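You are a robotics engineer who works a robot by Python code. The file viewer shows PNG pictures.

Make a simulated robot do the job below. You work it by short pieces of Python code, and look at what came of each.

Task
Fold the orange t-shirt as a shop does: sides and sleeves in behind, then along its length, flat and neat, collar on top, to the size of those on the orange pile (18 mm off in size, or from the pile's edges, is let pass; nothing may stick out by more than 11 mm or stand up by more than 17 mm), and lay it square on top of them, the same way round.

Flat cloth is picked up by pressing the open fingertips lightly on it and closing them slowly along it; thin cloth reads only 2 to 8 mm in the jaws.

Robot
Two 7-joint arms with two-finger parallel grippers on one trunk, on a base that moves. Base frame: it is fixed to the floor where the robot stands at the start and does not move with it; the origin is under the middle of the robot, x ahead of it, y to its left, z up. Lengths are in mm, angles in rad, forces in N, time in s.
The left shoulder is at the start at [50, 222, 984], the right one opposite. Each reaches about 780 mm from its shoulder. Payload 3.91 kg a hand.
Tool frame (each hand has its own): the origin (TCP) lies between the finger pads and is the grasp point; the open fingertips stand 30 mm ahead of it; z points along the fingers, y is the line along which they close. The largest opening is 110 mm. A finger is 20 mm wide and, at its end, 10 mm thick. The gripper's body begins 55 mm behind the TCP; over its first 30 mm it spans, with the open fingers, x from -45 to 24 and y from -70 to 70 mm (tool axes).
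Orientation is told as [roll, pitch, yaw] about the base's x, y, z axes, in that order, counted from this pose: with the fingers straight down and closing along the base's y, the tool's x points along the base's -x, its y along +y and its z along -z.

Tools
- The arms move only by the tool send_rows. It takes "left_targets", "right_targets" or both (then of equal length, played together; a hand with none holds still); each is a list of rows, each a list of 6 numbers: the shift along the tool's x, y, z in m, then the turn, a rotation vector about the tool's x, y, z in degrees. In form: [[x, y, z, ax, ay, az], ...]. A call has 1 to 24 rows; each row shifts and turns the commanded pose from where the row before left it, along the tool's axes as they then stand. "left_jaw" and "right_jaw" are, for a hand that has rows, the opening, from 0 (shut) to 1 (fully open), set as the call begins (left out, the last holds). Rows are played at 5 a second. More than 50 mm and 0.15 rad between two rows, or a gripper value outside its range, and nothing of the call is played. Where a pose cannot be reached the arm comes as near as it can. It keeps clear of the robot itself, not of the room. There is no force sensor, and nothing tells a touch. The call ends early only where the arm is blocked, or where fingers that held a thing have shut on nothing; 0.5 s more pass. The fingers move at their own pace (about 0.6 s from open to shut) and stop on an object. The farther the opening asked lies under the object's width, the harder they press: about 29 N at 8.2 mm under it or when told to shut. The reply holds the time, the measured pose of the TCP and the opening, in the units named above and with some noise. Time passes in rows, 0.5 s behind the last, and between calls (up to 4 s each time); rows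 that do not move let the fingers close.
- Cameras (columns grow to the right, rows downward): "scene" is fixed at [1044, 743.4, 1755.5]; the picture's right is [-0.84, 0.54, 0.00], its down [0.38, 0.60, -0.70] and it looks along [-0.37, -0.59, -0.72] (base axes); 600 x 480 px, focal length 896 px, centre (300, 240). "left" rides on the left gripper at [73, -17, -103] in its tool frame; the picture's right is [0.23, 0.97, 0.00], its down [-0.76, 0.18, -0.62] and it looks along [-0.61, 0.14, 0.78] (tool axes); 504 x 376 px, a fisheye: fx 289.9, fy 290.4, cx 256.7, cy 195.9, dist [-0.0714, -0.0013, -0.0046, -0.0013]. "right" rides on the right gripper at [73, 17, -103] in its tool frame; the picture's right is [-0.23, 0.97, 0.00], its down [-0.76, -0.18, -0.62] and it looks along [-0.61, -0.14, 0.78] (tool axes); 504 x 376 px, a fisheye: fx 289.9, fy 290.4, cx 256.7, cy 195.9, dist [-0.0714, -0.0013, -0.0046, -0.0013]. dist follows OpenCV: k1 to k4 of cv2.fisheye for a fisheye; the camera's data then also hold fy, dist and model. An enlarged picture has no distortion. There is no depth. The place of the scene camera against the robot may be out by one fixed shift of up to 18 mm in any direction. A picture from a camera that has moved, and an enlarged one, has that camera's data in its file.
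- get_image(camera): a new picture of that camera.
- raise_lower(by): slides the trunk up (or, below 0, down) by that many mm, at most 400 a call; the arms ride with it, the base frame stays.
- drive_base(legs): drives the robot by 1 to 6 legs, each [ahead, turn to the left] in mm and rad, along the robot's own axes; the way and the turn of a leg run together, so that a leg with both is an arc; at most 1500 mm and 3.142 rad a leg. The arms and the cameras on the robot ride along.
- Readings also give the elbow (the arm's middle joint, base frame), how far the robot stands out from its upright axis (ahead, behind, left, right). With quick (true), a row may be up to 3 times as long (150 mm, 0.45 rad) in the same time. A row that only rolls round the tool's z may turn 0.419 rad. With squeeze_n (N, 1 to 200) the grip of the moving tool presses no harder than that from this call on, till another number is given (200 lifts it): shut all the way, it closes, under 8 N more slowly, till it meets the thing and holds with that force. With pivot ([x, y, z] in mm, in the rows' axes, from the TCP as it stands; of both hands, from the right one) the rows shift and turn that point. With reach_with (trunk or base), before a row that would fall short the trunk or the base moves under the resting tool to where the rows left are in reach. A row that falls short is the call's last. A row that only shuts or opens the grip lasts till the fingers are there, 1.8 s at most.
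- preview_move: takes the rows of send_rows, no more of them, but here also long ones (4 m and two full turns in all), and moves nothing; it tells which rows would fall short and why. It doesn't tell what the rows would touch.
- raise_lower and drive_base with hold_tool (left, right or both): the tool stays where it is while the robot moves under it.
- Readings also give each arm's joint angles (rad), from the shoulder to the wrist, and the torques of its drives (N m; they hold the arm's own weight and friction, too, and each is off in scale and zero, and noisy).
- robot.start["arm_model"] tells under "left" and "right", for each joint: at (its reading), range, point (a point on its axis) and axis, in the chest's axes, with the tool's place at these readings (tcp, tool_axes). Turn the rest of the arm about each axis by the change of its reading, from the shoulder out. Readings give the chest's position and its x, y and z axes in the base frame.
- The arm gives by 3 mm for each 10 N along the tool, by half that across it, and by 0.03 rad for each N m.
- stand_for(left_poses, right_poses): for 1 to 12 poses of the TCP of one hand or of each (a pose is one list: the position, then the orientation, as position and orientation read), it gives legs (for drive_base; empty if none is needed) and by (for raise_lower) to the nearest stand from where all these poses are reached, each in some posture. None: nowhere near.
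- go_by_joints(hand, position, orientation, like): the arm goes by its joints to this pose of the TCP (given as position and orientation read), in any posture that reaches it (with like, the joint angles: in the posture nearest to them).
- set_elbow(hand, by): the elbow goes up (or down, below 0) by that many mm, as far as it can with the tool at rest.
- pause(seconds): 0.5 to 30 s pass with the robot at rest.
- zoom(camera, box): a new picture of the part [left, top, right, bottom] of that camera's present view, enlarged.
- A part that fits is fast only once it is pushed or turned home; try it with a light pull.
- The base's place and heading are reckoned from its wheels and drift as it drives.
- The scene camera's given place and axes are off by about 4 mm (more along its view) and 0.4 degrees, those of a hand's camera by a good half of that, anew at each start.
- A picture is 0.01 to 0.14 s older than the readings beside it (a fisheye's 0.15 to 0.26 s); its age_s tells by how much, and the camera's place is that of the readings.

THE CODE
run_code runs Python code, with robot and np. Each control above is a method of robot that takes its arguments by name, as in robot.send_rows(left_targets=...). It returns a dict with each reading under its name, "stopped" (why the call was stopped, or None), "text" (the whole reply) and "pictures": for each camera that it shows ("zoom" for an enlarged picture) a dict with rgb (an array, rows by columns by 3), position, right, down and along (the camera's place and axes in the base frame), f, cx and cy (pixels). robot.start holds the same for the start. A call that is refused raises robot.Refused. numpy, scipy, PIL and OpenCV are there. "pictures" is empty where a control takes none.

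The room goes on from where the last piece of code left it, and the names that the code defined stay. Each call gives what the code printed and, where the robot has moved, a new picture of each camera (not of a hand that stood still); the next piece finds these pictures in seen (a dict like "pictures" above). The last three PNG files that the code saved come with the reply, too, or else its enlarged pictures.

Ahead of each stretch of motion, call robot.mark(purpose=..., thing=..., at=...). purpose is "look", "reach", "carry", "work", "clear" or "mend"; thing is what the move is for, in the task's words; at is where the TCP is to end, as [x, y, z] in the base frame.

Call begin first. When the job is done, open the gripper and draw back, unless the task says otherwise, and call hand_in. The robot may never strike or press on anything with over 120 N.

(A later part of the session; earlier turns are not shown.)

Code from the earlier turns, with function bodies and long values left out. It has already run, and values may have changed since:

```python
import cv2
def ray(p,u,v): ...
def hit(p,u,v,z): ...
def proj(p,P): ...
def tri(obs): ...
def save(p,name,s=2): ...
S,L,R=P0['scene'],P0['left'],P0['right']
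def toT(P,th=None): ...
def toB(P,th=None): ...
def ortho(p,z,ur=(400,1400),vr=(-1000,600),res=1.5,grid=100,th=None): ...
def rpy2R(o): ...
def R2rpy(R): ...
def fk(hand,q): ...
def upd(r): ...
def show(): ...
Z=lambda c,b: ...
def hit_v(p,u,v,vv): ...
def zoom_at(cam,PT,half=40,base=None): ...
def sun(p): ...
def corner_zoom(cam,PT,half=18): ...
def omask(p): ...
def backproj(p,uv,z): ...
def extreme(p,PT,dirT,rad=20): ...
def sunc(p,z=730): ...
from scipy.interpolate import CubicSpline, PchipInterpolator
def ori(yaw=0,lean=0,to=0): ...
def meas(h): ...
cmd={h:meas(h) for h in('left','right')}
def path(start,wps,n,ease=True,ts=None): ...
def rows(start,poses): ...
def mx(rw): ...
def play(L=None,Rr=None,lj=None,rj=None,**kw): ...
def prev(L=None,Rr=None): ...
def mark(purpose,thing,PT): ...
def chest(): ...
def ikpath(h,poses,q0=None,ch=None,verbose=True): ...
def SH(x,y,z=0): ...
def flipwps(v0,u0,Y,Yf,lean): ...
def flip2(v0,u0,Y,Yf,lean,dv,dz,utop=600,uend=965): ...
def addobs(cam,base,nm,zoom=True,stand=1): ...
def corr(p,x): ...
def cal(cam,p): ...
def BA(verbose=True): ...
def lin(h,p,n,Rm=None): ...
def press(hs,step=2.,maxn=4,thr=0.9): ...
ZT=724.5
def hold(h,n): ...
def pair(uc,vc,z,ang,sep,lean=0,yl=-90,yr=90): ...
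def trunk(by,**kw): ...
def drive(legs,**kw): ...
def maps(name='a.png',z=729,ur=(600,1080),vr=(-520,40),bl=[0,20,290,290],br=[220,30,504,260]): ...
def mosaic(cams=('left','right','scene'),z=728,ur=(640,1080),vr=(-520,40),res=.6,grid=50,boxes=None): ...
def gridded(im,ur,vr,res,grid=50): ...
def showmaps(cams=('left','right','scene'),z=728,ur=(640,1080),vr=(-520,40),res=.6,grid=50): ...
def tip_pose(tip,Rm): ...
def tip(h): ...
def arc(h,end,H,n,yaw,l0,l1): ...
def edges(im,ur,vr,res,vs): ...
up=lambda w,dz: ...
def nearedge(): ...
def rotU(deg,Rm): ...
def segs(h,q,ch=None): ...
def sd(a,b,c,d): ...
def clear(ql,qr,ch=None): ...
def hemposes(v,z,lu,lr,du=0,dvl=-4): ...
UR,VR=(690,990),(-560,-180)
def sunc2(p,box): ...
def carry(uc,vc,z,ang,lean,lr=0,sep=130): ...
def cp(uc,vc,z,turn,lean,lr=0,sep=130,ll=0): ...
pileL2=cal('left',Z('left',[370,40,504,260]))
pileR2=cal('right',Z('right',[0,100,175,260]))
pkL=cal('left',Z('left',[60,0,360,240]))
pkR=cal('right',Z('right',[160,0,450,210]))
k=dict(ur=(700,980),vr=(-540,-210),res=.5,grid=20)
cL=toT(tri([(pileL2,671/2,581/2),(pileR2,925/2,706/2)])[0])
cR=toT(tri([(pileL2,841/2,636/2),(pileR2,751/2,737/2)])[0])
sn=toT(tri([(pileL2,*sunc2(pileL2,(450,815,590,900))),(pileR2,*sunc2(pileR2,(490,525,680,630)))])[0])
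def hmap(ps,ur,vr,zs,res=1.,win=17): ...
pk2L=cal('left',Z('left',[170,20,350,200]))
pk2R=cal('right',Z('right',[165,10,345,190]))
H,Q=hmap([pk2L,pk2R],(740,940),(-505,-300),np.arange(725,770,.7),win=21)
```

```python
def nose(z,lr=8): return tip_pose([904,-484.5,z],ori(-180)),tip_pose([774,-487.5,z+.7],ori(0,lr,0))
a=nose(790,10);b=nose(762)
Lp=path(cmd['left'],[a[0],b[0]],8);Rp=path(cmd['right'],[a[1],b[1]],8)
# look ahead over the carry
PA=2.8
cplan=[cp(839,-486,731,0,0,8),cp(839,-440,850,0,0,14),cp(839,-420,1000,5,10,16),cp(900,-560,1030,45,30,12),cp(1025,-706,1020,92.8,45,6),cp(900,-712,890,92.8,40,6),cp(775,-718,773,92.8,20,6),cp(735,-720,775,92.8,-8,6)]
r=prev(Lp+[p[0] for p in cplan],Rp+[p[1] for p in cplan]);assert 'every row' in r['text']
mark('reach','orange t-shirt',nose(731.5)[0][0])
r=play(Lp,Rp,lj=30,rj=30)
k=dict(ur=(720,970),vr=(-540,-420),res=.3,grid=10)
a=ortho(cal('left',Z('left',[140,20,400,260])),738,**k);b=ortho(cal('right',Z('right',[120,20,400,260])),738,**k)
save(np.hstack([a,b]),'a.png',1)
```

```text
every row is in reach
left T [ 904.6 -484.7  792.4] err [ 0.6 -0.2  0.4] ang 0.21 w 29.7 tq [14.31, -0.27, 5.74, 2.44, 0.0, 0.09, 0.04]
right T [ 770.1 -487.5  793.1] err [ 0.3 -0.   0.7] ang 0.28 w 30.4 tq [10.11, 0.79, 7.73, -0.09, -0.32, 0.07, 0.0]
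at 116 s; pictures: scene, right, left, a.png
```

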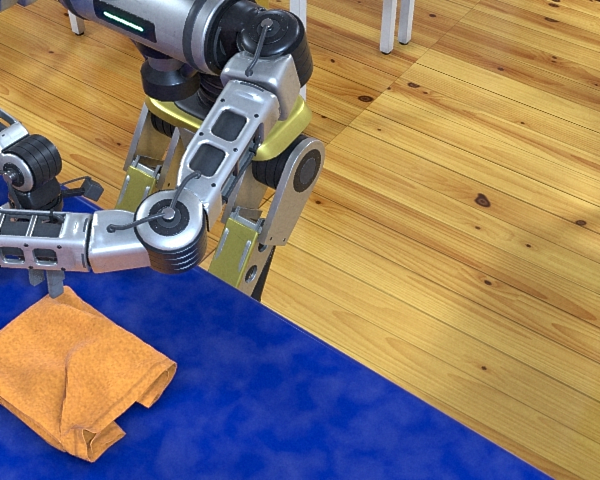

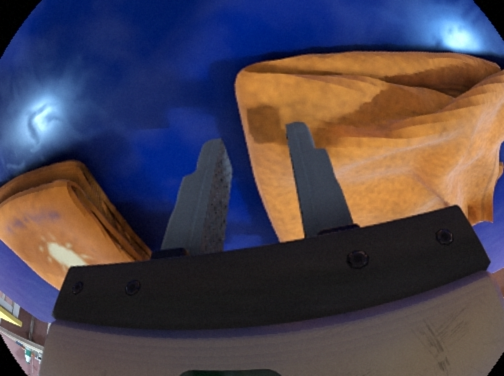

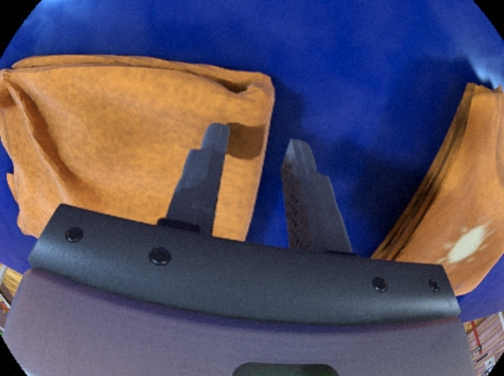

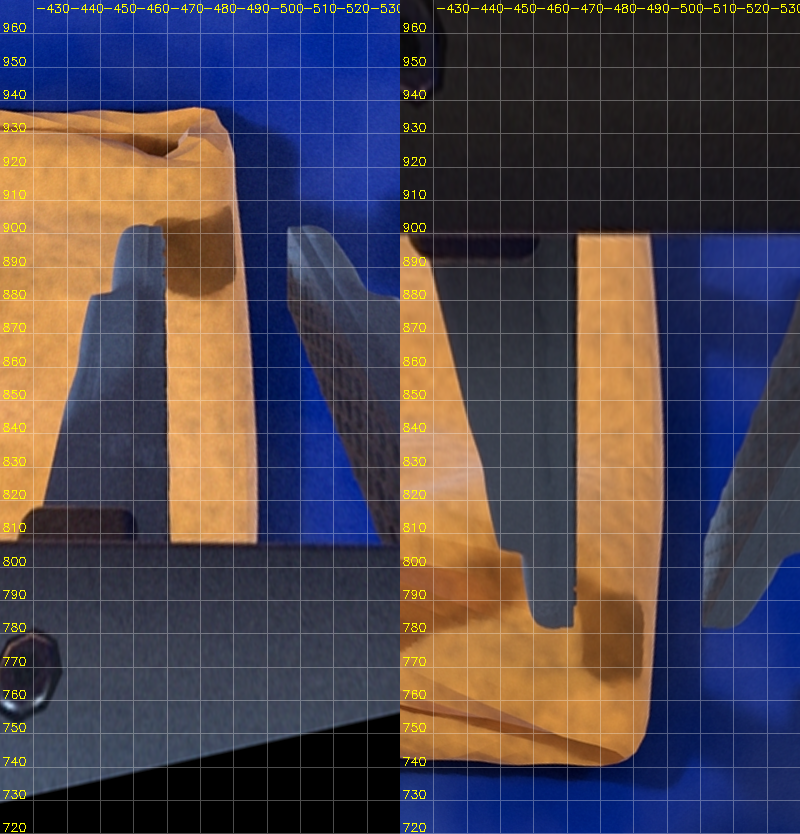

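```python
g=nose(731.5)
r=play(path(cmd['left'],[g[0]],5),path(cmd['right'],[g[1]],5))
save(Z('left',[170,50,350,200]),'c.png',1.5)
mark('carry','orange t-shirt',[775,-653,801])
r=play(hold('left',2),hold('right',2),lj=0,rj=0,squeeze_n=7)
save(Z('left',[150,40,380,230]),'a.png',1.8);save(Z('right',[130,40,360,230]),'b.png',1.8)
```

```text
left T [ 904.6 -484.3  762.5] err [0.6 0.2 1. ] ang 0.21 w 29.7 tq [13.44, -0.85, 4.72, 1.73, -0.06, 0.11, -0.01]
right T [ 770.2 -487.4  763.1] err [0.4 0.1 1.2] ang 0.39 w 30.4 tq [10.21, 0.14, 7.03, 0.19, -0.15, 0.03, 0.01]
left T [ 904.2 -485.   762.5] err [ 0.2 -0.5  1. ] ang 0.31 w 10.2 tq [13.93, -0.45, 4.54, 1.94, 0.06, 0.09, 0.0]
right T [ 769.9 -487.6  763.1] err [ 0.1 -0.1  1.2] ang 0.19 w 2.0 tq [10.15, -0.38, 6.86, -0.08, -0.04, 0.06, -0.03]
at 120 s; pictures: scene, right, left, c.png, a.png, b.png
```

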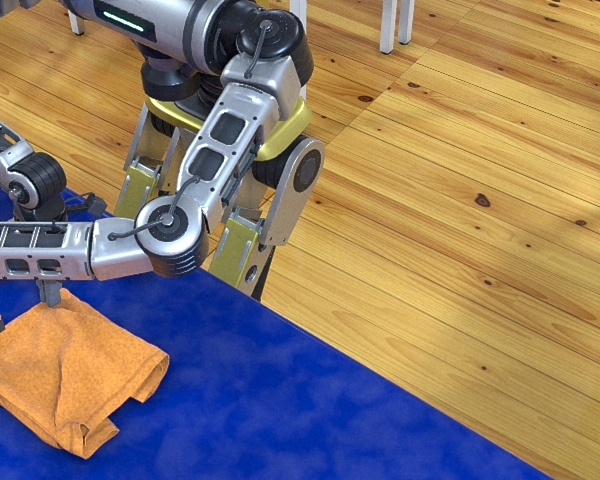

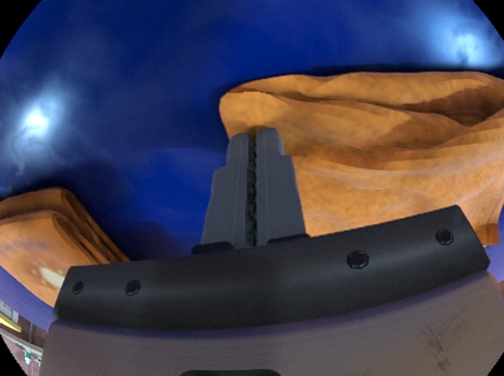

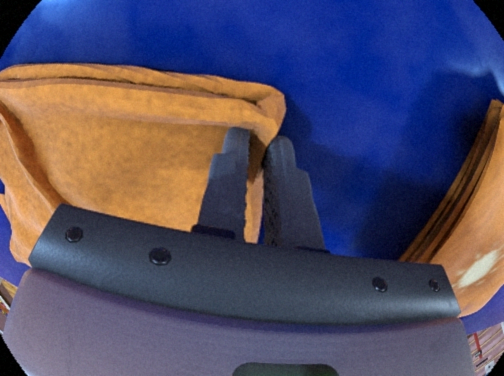

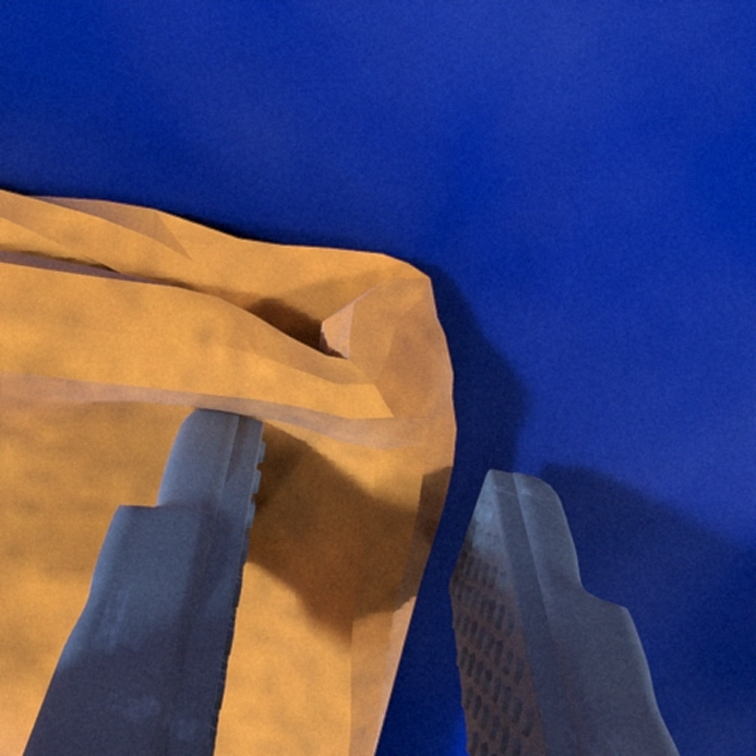

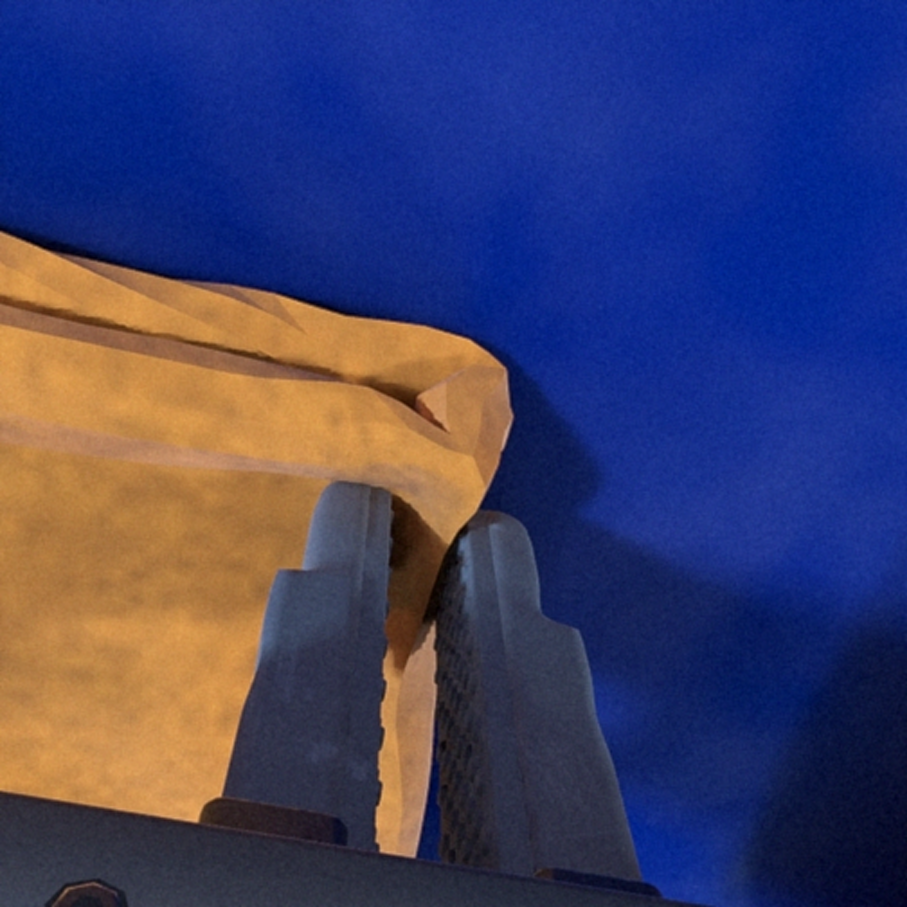

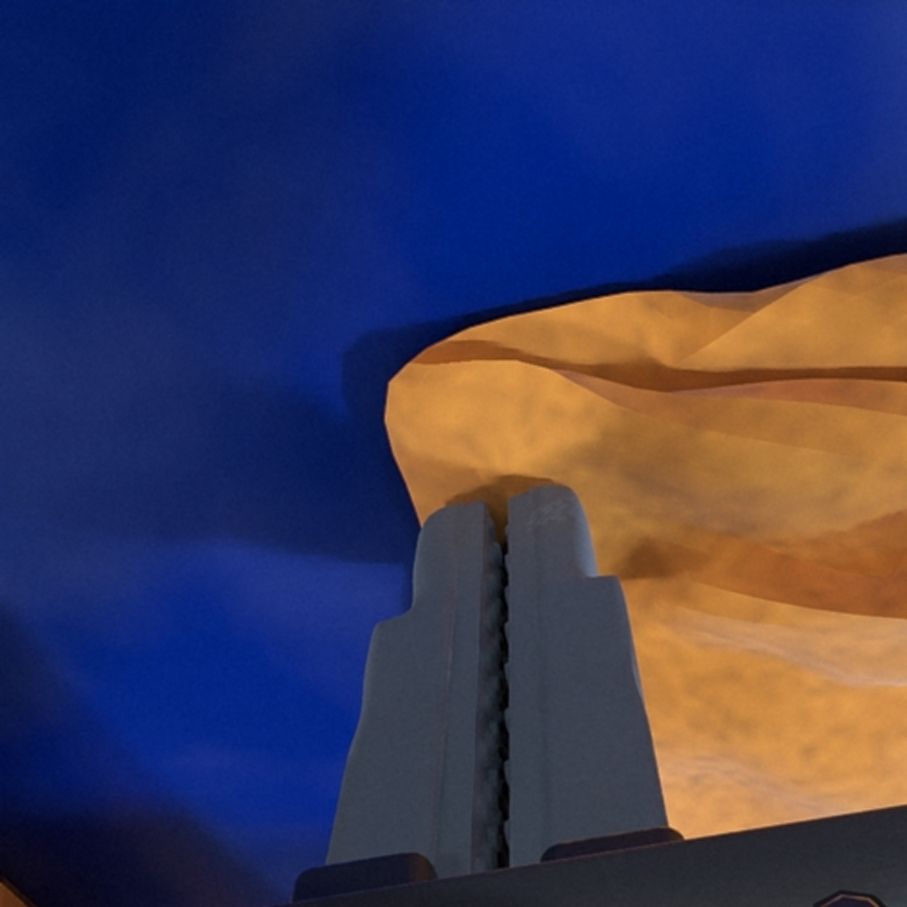

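```python
mark('mend','orange t-shirt',[772,-497,757])
RRn=rotU(11,ori(0,8,0))
r=play(None,path(cmd['right'],[tip_pose([774,-490,757],rotU(6,ori(0,8,0)))],4))
r=play(None,path(cmd['right'],[tip_pose([774,-496,757],RRn)],2),rj=36)
k=dict(ur=(720,970),vr=(-540,-420),res=.3,grid=10)
a=ortho(cal('left',Z('left',[140,20,400,260])),738,**k);b=ortho(cal('right',Z('right',[120,20,400,260])),738,**k)
save(np.hstack([a,b]),'a.png',1)
save(gridded(mosaic(['scene'],736,UR,VR,.42)[0],UR,VR,.42,20),'b.png',1)
```

```text
right T [ 770.4 -492.6  787.1] err [0.6 0.5 0.6] ang 0.31 w 2.0 tq [11.33, -0.12, 8.59, -0.5, 0.04, -0.04, -0.05]
right T [ 770.3 -500.9  787.1] err [0.5 0.7 0.9] ang 0.21 w 36.0 tq [10.35, -0.23, 8.22, -0.33, -0.23, 0.18, -0.04]
at 122 s; pictures: scene, right, a.png, b.png
```

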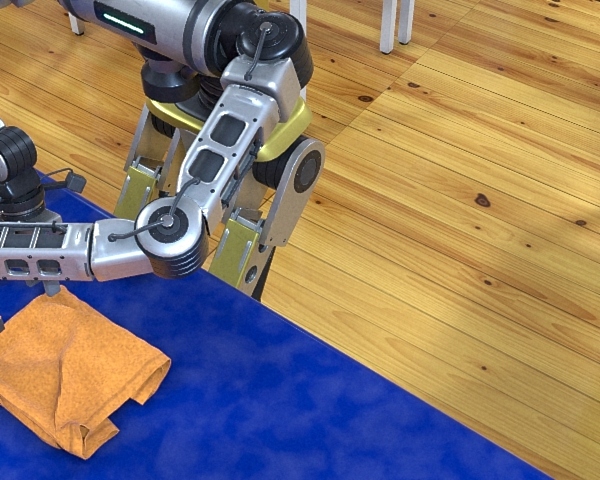

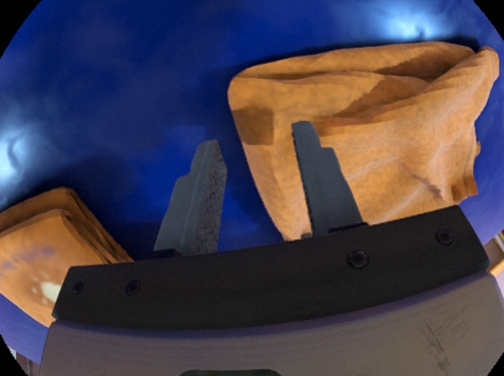

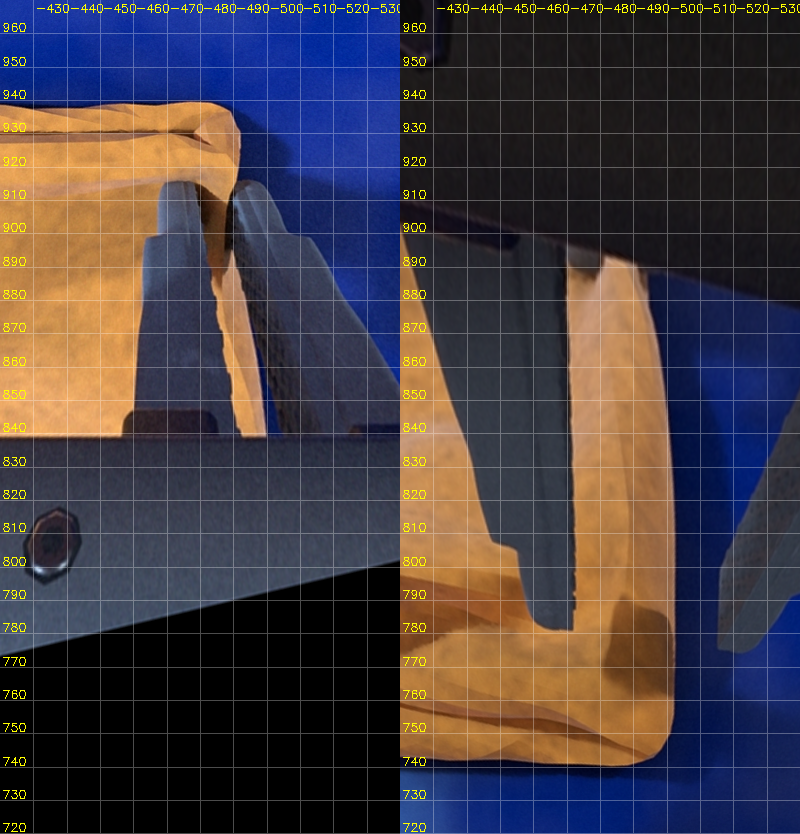

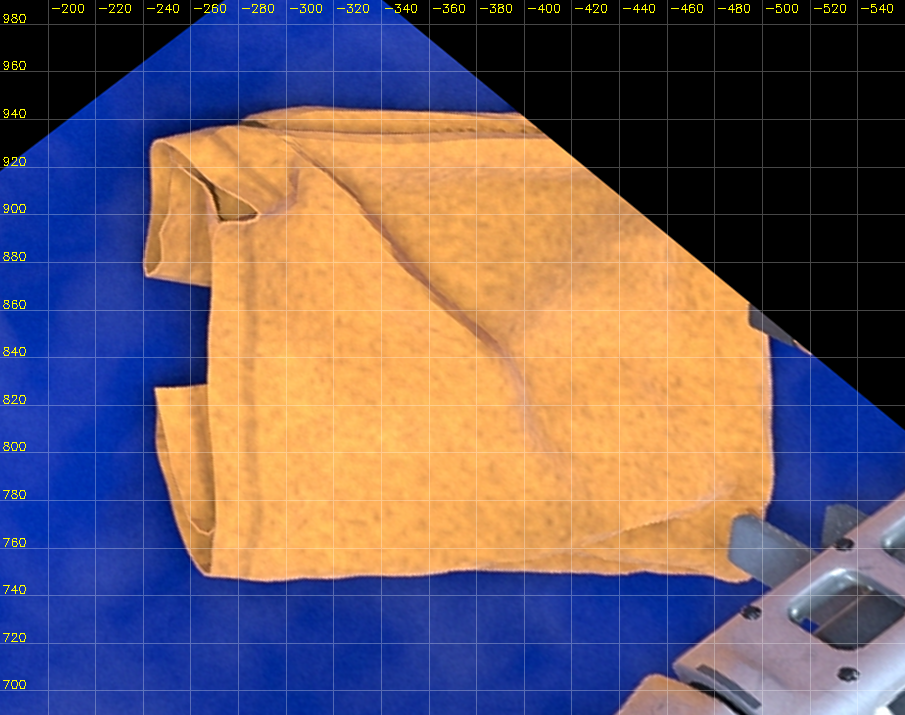

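```python
RRn=rotU(16,ori(0,8,0))
r=play(None,path(cmd['right'],[tip_pose([774,-495.5,732.2],RRn)],5))
save(Z('right',[130,40,360,230]),'c.png',1.5)
r=play(None,hold('right',2),rj=0,squeeze_n=7)
save(Z('right',[130,40,360,230]),'b.png',1.8)
```

```text
right T [ 769.8 -503.4  761.6] err [0.  0.3 0.8] ang 0.41 w 36.0 tq [10.49, -0.91, 8.04, 0.03, -0.28, 0.27, 0.04]
right T [ 770.  -503.6  761.7] err [0.2 0.1 0.9] ang 0.3 w 7.9 tq [9.75, 0.46, 7.08, 0.2, -0.09, 0.08, -0.01]
at 126 s; pictures: scene, right, c.png, b.png
```

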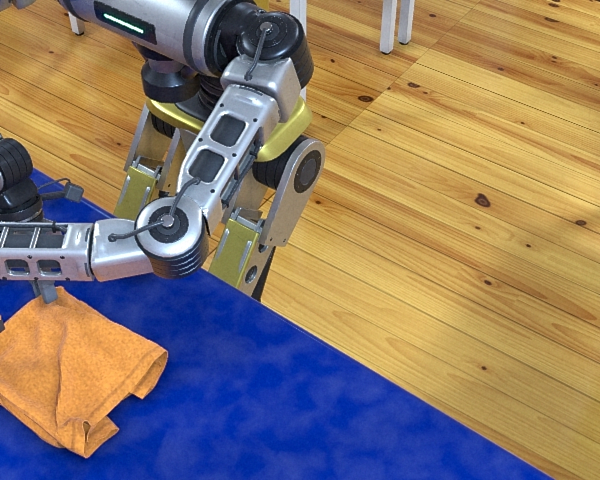

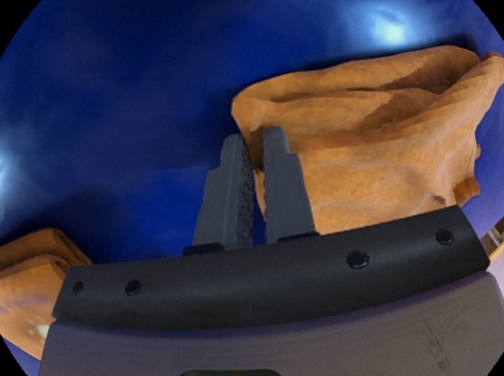

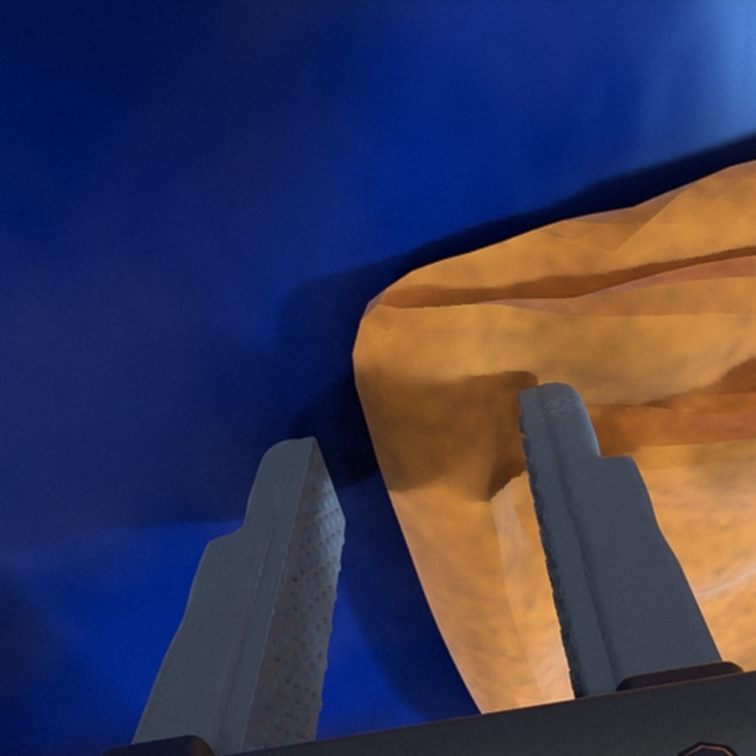

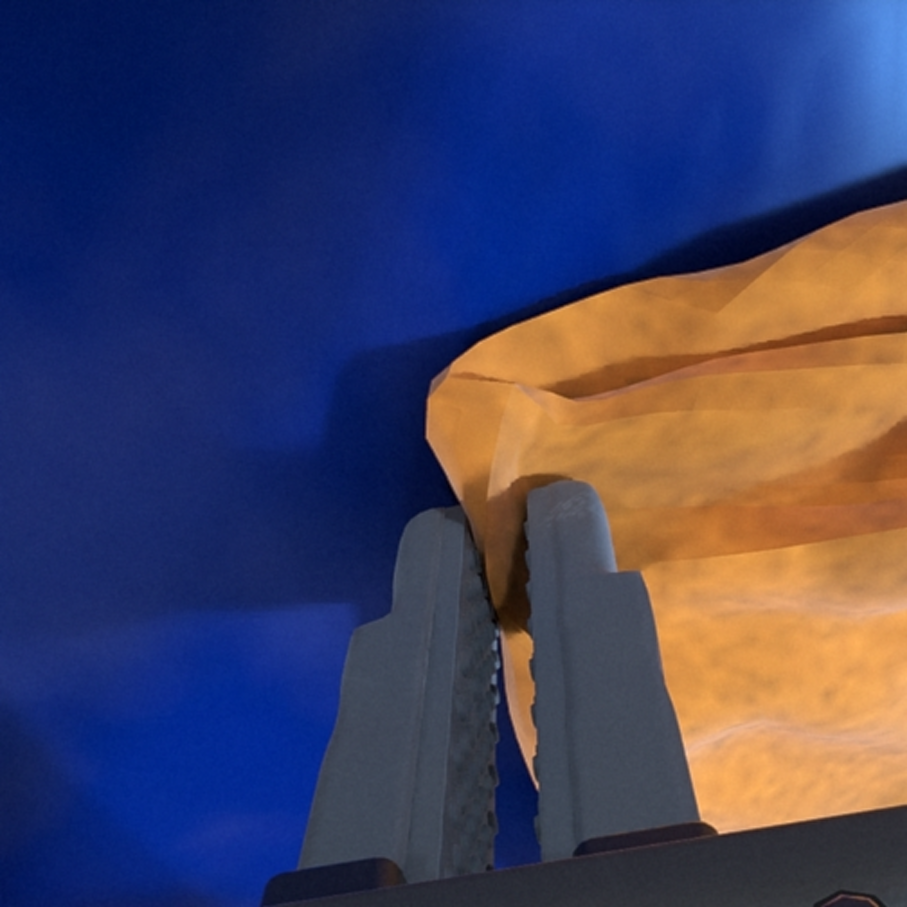

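```python
mark('carry','orange t-shirt',[775,-653,801])
a=(tip_pose([904,-481,755],rotU(4,ori(-180))),tip_pose([774,-490,755],rotU(14,ori(0,8,0))))
b=(tip_pose([904,-466,810],rotU(10,ori(-180))),tip_pose([774,-469,810],rotU(10,ori(0,10,0))))
Lp=hold('left',2)+path(cmd['left'],[a[0],b[0]],8);Rp=hold('right',2)+path(cmd['right'],[a[1],b[1]],8)
r=play(Lp,Rp,lj=0,rj=0,squeeze_n=18)
save(Z('left',[150,40,380,230]),'a.png',1.8);save(Z('right',[130,40,360,230]),'b.png',1.8)
```

```text
left T [ 904.6 -471.4  839.7] err [ 0.6 -0.2  0.2] ang 0.19 w 5.9 tq [15.58, -0.74, 6.08, 1.72, -0.04, -0.17, 0.03]
right T [ 769.8 -474.6  839.7] err [ 1.  -0.5  0.6] ang 0.15 w 4.0 tq [10.12, 1.22, 8.29, -0.93, -0.32, 0.23, -0.03]
at 130 s; pictures: scene, right, left, a.png, b.png
```

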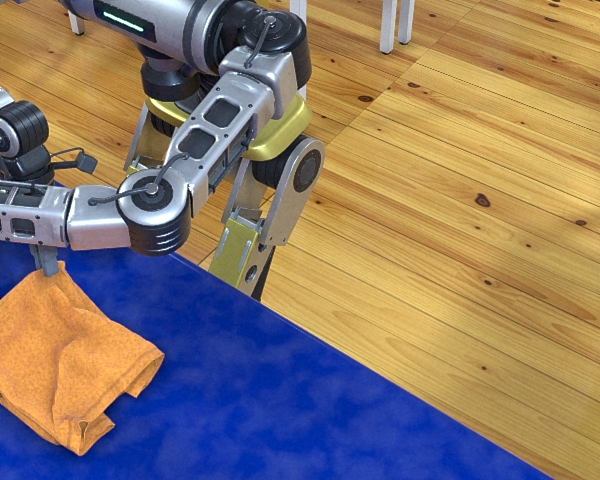

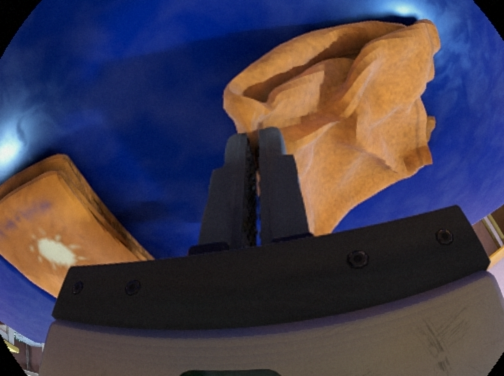

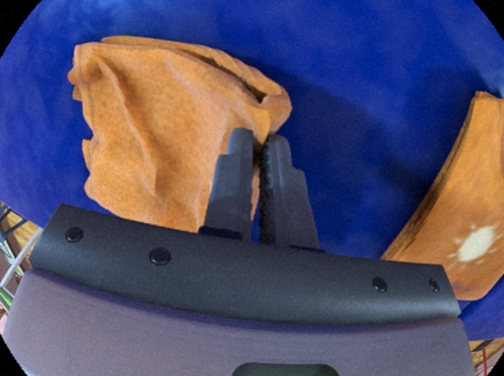

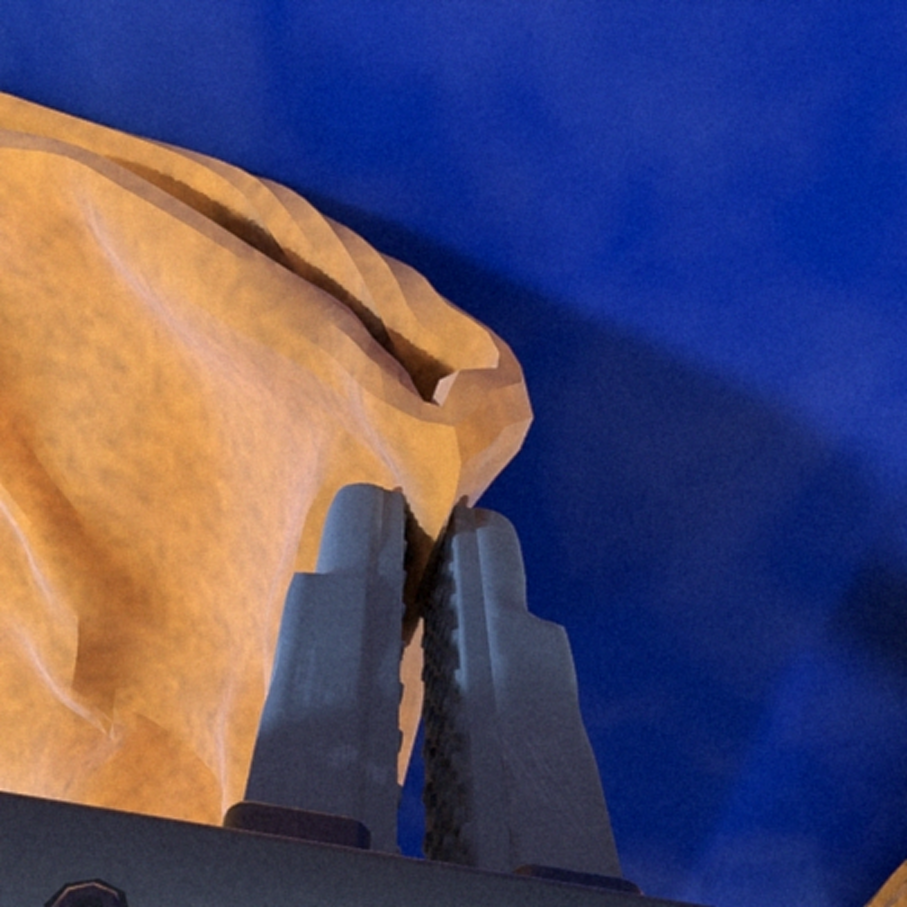

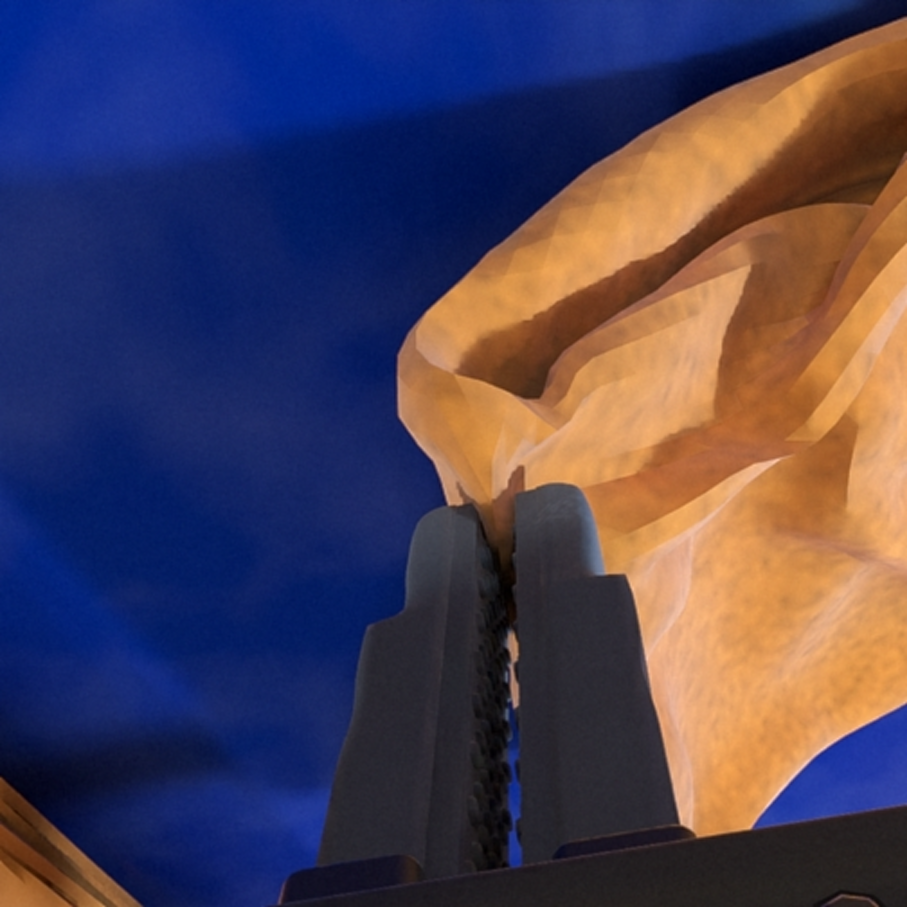

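```python
a=cp(839,-435,900,0,-4,12,131);b=cp(839,-410,1005,0,8,12,132)
Lp=path(cmd['left'],[a[0],b[0]],13);Rp=path(cmd['right'],[a[1],b[1]],13)
r=prev(Lp,Rp);assert 'every row' in r['text']
r=play(Lp,Rp)
robot.get_image(camera='scene')
save(Z('scene',[0,170,200,370]),'a.png',1.8);save(Z('left',[130,0,400,230]),'b.png',1.8);save(Z('right',[110,0,380,230]),'c.png',1.8)
```

```text
every row is in reach
left T [ 905.2 -405.6 1034.6] err [ 0.2  0.2 -0.1] ang 0.1 w 5.9 tq [14.75, -1.01, 5.65, 0.26, 0.14, 0.21, 0.02]
right T [ 767.  -405.9 1033.9] err [ 0.2  0.  -0.2] ang 0.23 w 4.0 tq [9.49, 5.2, 6.88, -2.39, -0.34, -0.18, -0.02]
at 134 s; pictures: scene, right, left, a.png, b.png, c.png
```

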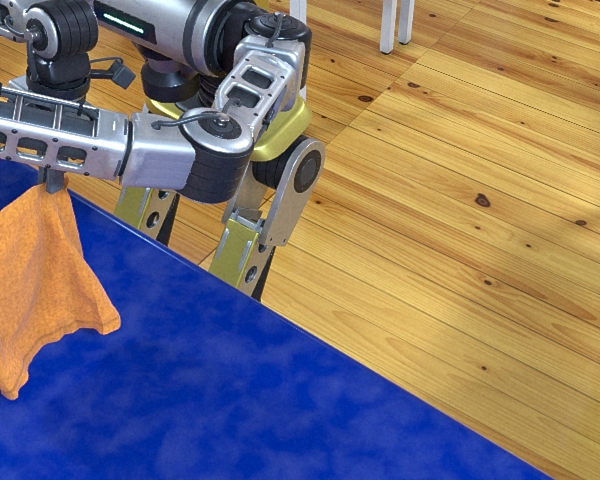

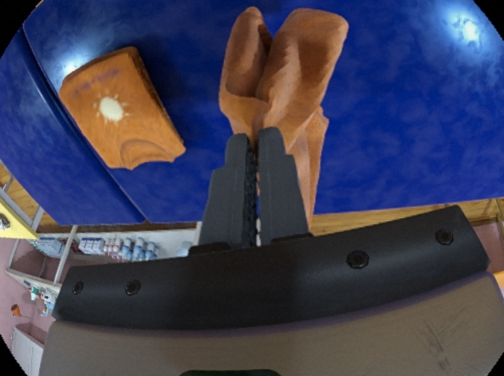

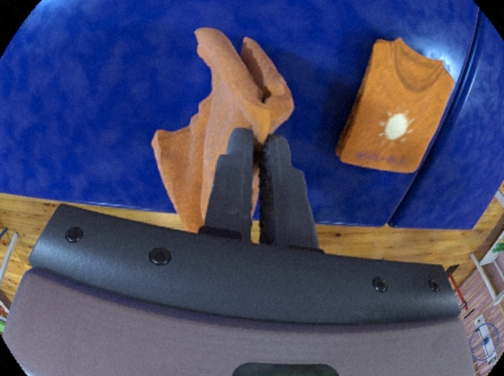

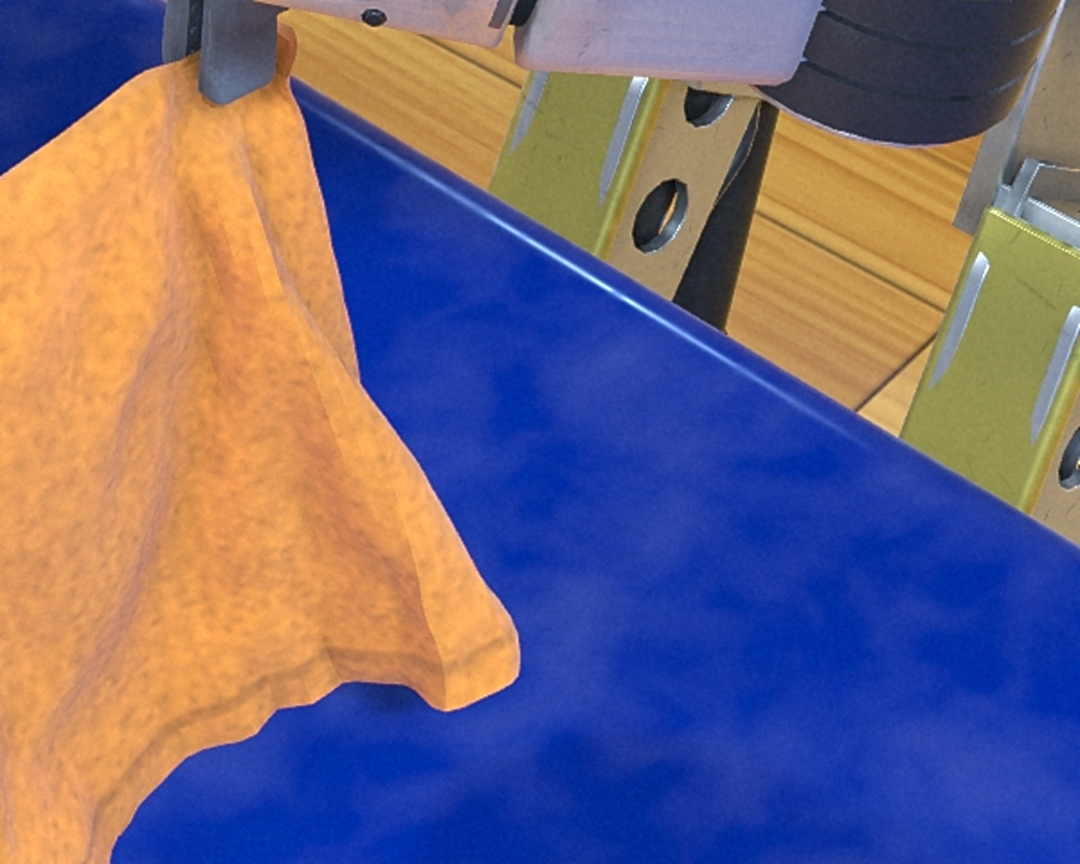

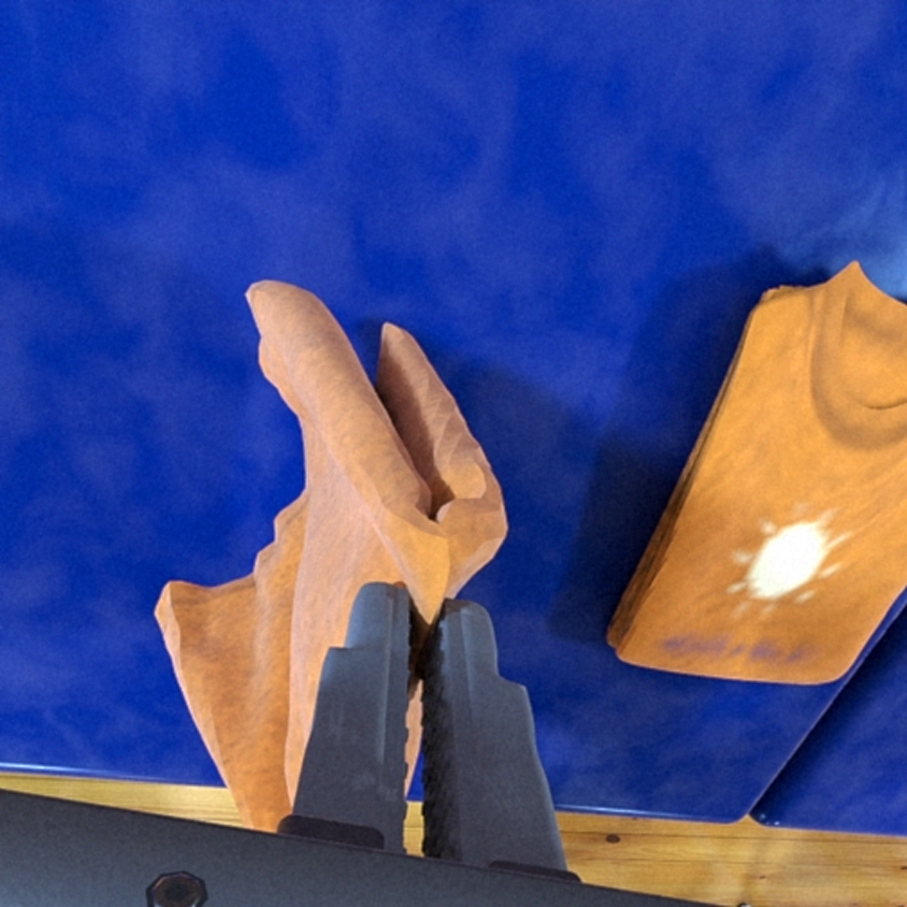

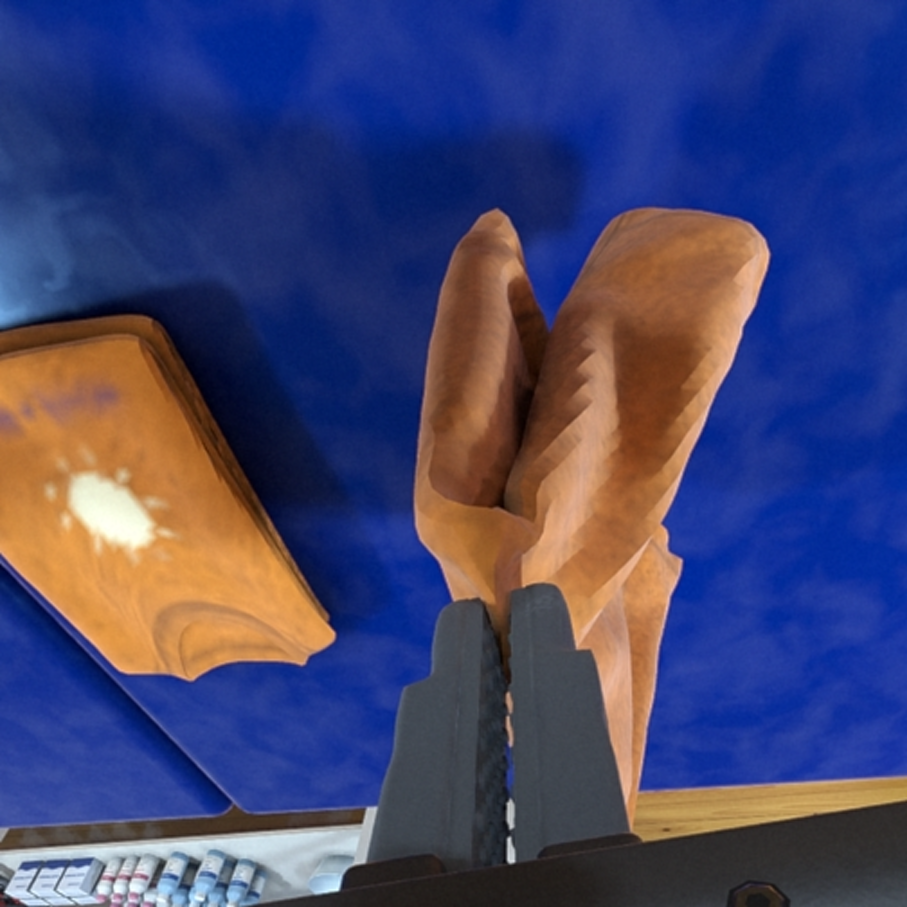

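```python
zs=cal('scene',Z('scene',[0,170,200,370]));zl=cal('left',Z('left',[130,0,400,230]));zr=cal('right',Z('right',[110,0,380,230]));zs2=cal('scene',Z('scene',[0,290,140,420]))
save(zs2,'a.png',1.8)
k=1.8
print('outer corner',[np.round(toT(x),1) if i==0 else x for i,x in enumerate(tri([(zs,447/k,711/k),(zl,172/k,581/k)]))])
print('outer corner2',[np.round(toT(x),1) if i==0 else x for i,x in enumerate(tri([(zs,520/k,660/k),(zl,155/k,612/k),(zr,765/k,240/k)]))])
print('far hem corner',[np.round(toT(x),1) if i==0 else x for i,x in enumerate(tri([(cal('scene',S),12,399),(zl,250/k,290/k),(zr,680/k,560/k)]))])
for nm,p,uv in[('near shoulder',zr,(497,209)),('near hem inner',zr,(625,210)),('near hem outer',zr,(765,240)),('far shoulder',zl,(386,323)),('far hem',zl,(250,290))]:
    print(nm,[np.round(backproj(p,np.array(uv)/k,z)[0]) for z in (760,790)])
save(Z('right',[200,0,370,150]),'b.png',1.8)
```

```text
outer corner [array([ 800. , -332.7,  794.7]), [array([ 1.5, -2.4]), array([-0. , -1.6])]]
outer corner2 [array([ 777.6, -326.2,  797.5]), [array([-3.2,  3.7]), array([1.7, 2.6]), array([ 3.1, -1.6])]]
far hem corner [array([ 936.1, -362.1,  776.2]), [array([ 2.4, -1.8]), array([ 1.4, -5.2]), array([ 0.1, -0.2])]]
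near shoulder [array([ 756., -431.,  760.]), array([ 750., -427.,  790.])]
near hem inner [array([ 767., -379.,  760.]), array([ 760., -379.,  790.])]
near hem outer [array([ 790., -322.,  760.]), array([ 780., -327.,  790.])]
far shoulder [array([ 931., -424.,  760.]), array([ 935., -420.,  790.])]
far hem [array([ 931., -361.,  760.]), array([ 934., -362.,  790.])]
at 134 s; pictures: a.png, b.png
```

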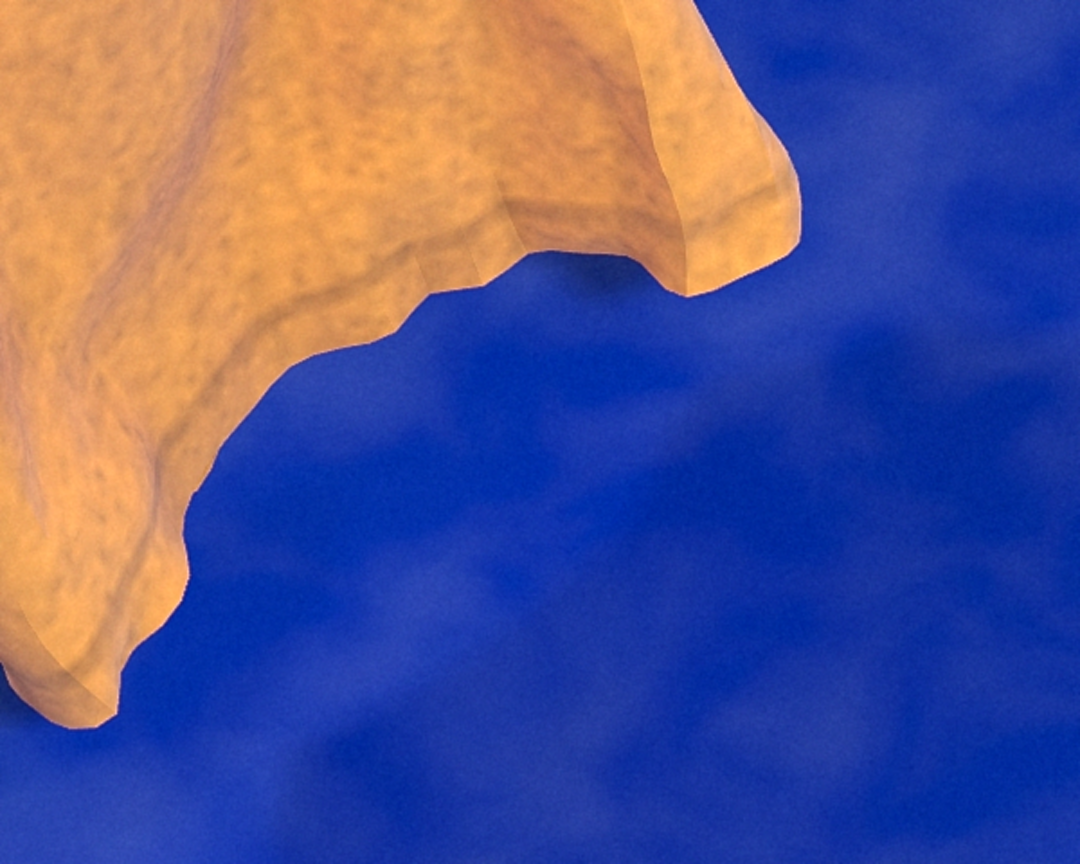

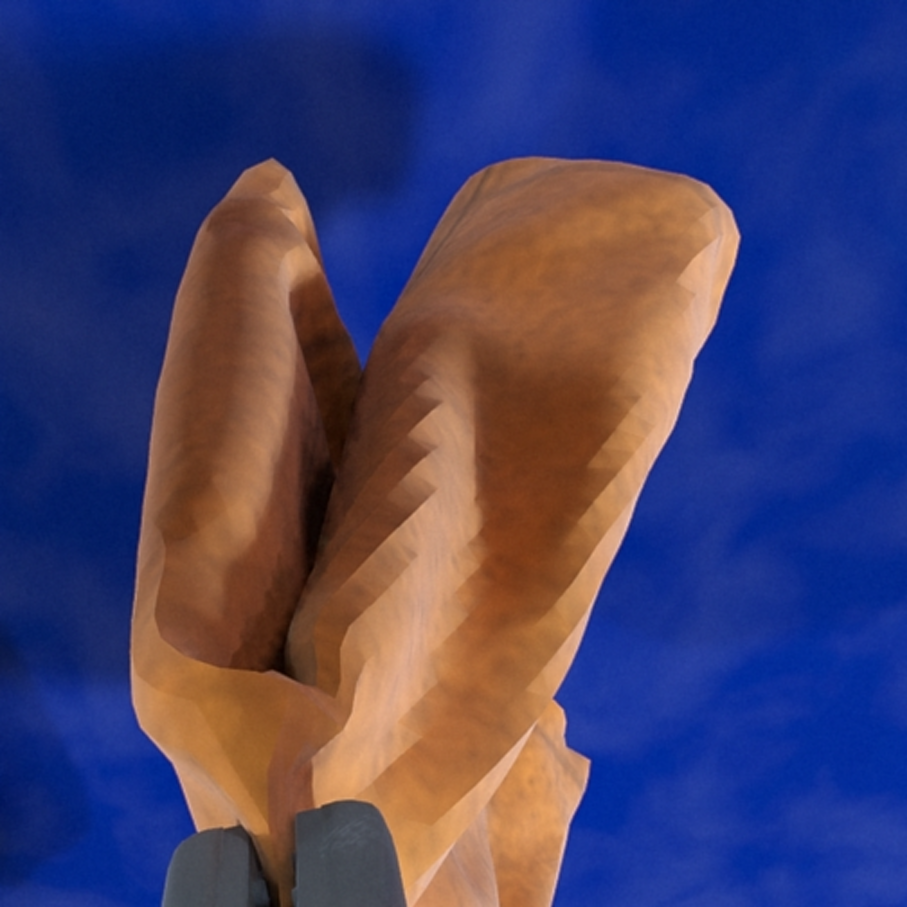

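```python
def vline(u): return -718.5+(u-765)*np.tan(np.radians(2.8))
a=cp(925,-560,1032,46,30,11,132);b=cp(1020,-680,1028,84,52,9,132);c_=cp(1065,vline(1065),1008,92.8,58,8,132)
Lp=path(cmd['left'],[a[0],b[0],c_[0]],24,ts=[0,10,19,24]);Rp=path(cmd['right'],[a[1],b[1],c_[1]],24,ts=[0,10,19,24])
print(mx(rows(cmd['left'],Lp)),mx(rows(cmd['right'],Rp)),[round(np.linalg.norm((p[0]+30*p[1][:,2])-(q[0]+30*q[1][:,2]))) for p,q in zip(Lp,Rp)])
```

```text
(np.float64(18.2), np.float64(0.108)) (np.float64(30.0), np.float64(0.107)) [131, 130, 130, 129, 129, 129, 130, 130, 131, 132, 132, 132, 131, 131, 131, 131, 132, 132, 132, 133, 133, 133, 133, 132]
at 134 s; pictures: none, as the robot has not moved
```

```python
def ppath(ps,ts,n,ease=True,sep=132):
    f=PchipInterpolator(np.array(ts,float)/ts[-1],np.array(ps,float));s=np.arange(1,n+1)/n
    if ease:s=0.4*s+0.6*(1-np.cos(np.pi*s))/2
    W=[cp(*x,sep) for x in f(np.clip(s,0,1))];return [w[0] for w in W],[w[1] for w in W]
p0=(839,-410,1005,0,8,12);p3=(1065,vline(1065),1008,92.8,58,8)
Lp,Rp=ppath([p0,(925,-560,1032,46,30,11),(1020,-680,1028,84,52,9),p3],[0,10,19,24],24)
lay=[(1060,965,58),(1020,945,55),(945,938,48),(880,880,40),(815,815,30),(775,776,22)]
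L2,R2=ppath([p3]+[(u,vline(u),z,92.8,l,8) for u,z,l in lay],[0,3,6,11,16,21,24],8)
print(mx(rows(cmd['left'],Lp)),mx(rows(cmd['right'],Rp)))
r=prev(Lp[1::2]+L2,Rp[1::2]+R2);assert 'every row' in r['text']
mark('carry','orange t-shirt',L2[-1][0])
r=play(Lp,Rp)
robot.get_image(camera='left')
save(Z('left',[60,0,380,260]),'b.png',1.8);save(Z('right',[130,0,450,260]),'c.png',1.8)
```

```text
(np.float64(19.3), np.float64(0.13)) (np.float64(32.1), np.float64(0.127))
every row is in reach
left T [1036.2 -639.3 1024.1] err [-0.2 -0.2  0.2] ang 0.24 w 5.0 tq [15.67, 1.79, 4.4, -0.66, -0.69, 0.2, 0.02]
right T [1044.3 -774.8 1023.9] err [1.  0.4 0.2] ang 0.31 w 4.0 tq [12.13, -1.12, 9.68, -1.57, -0.56, 0.91, -0.13]
at 140 s; pictures: scene, right, left, b.png, c.png
```

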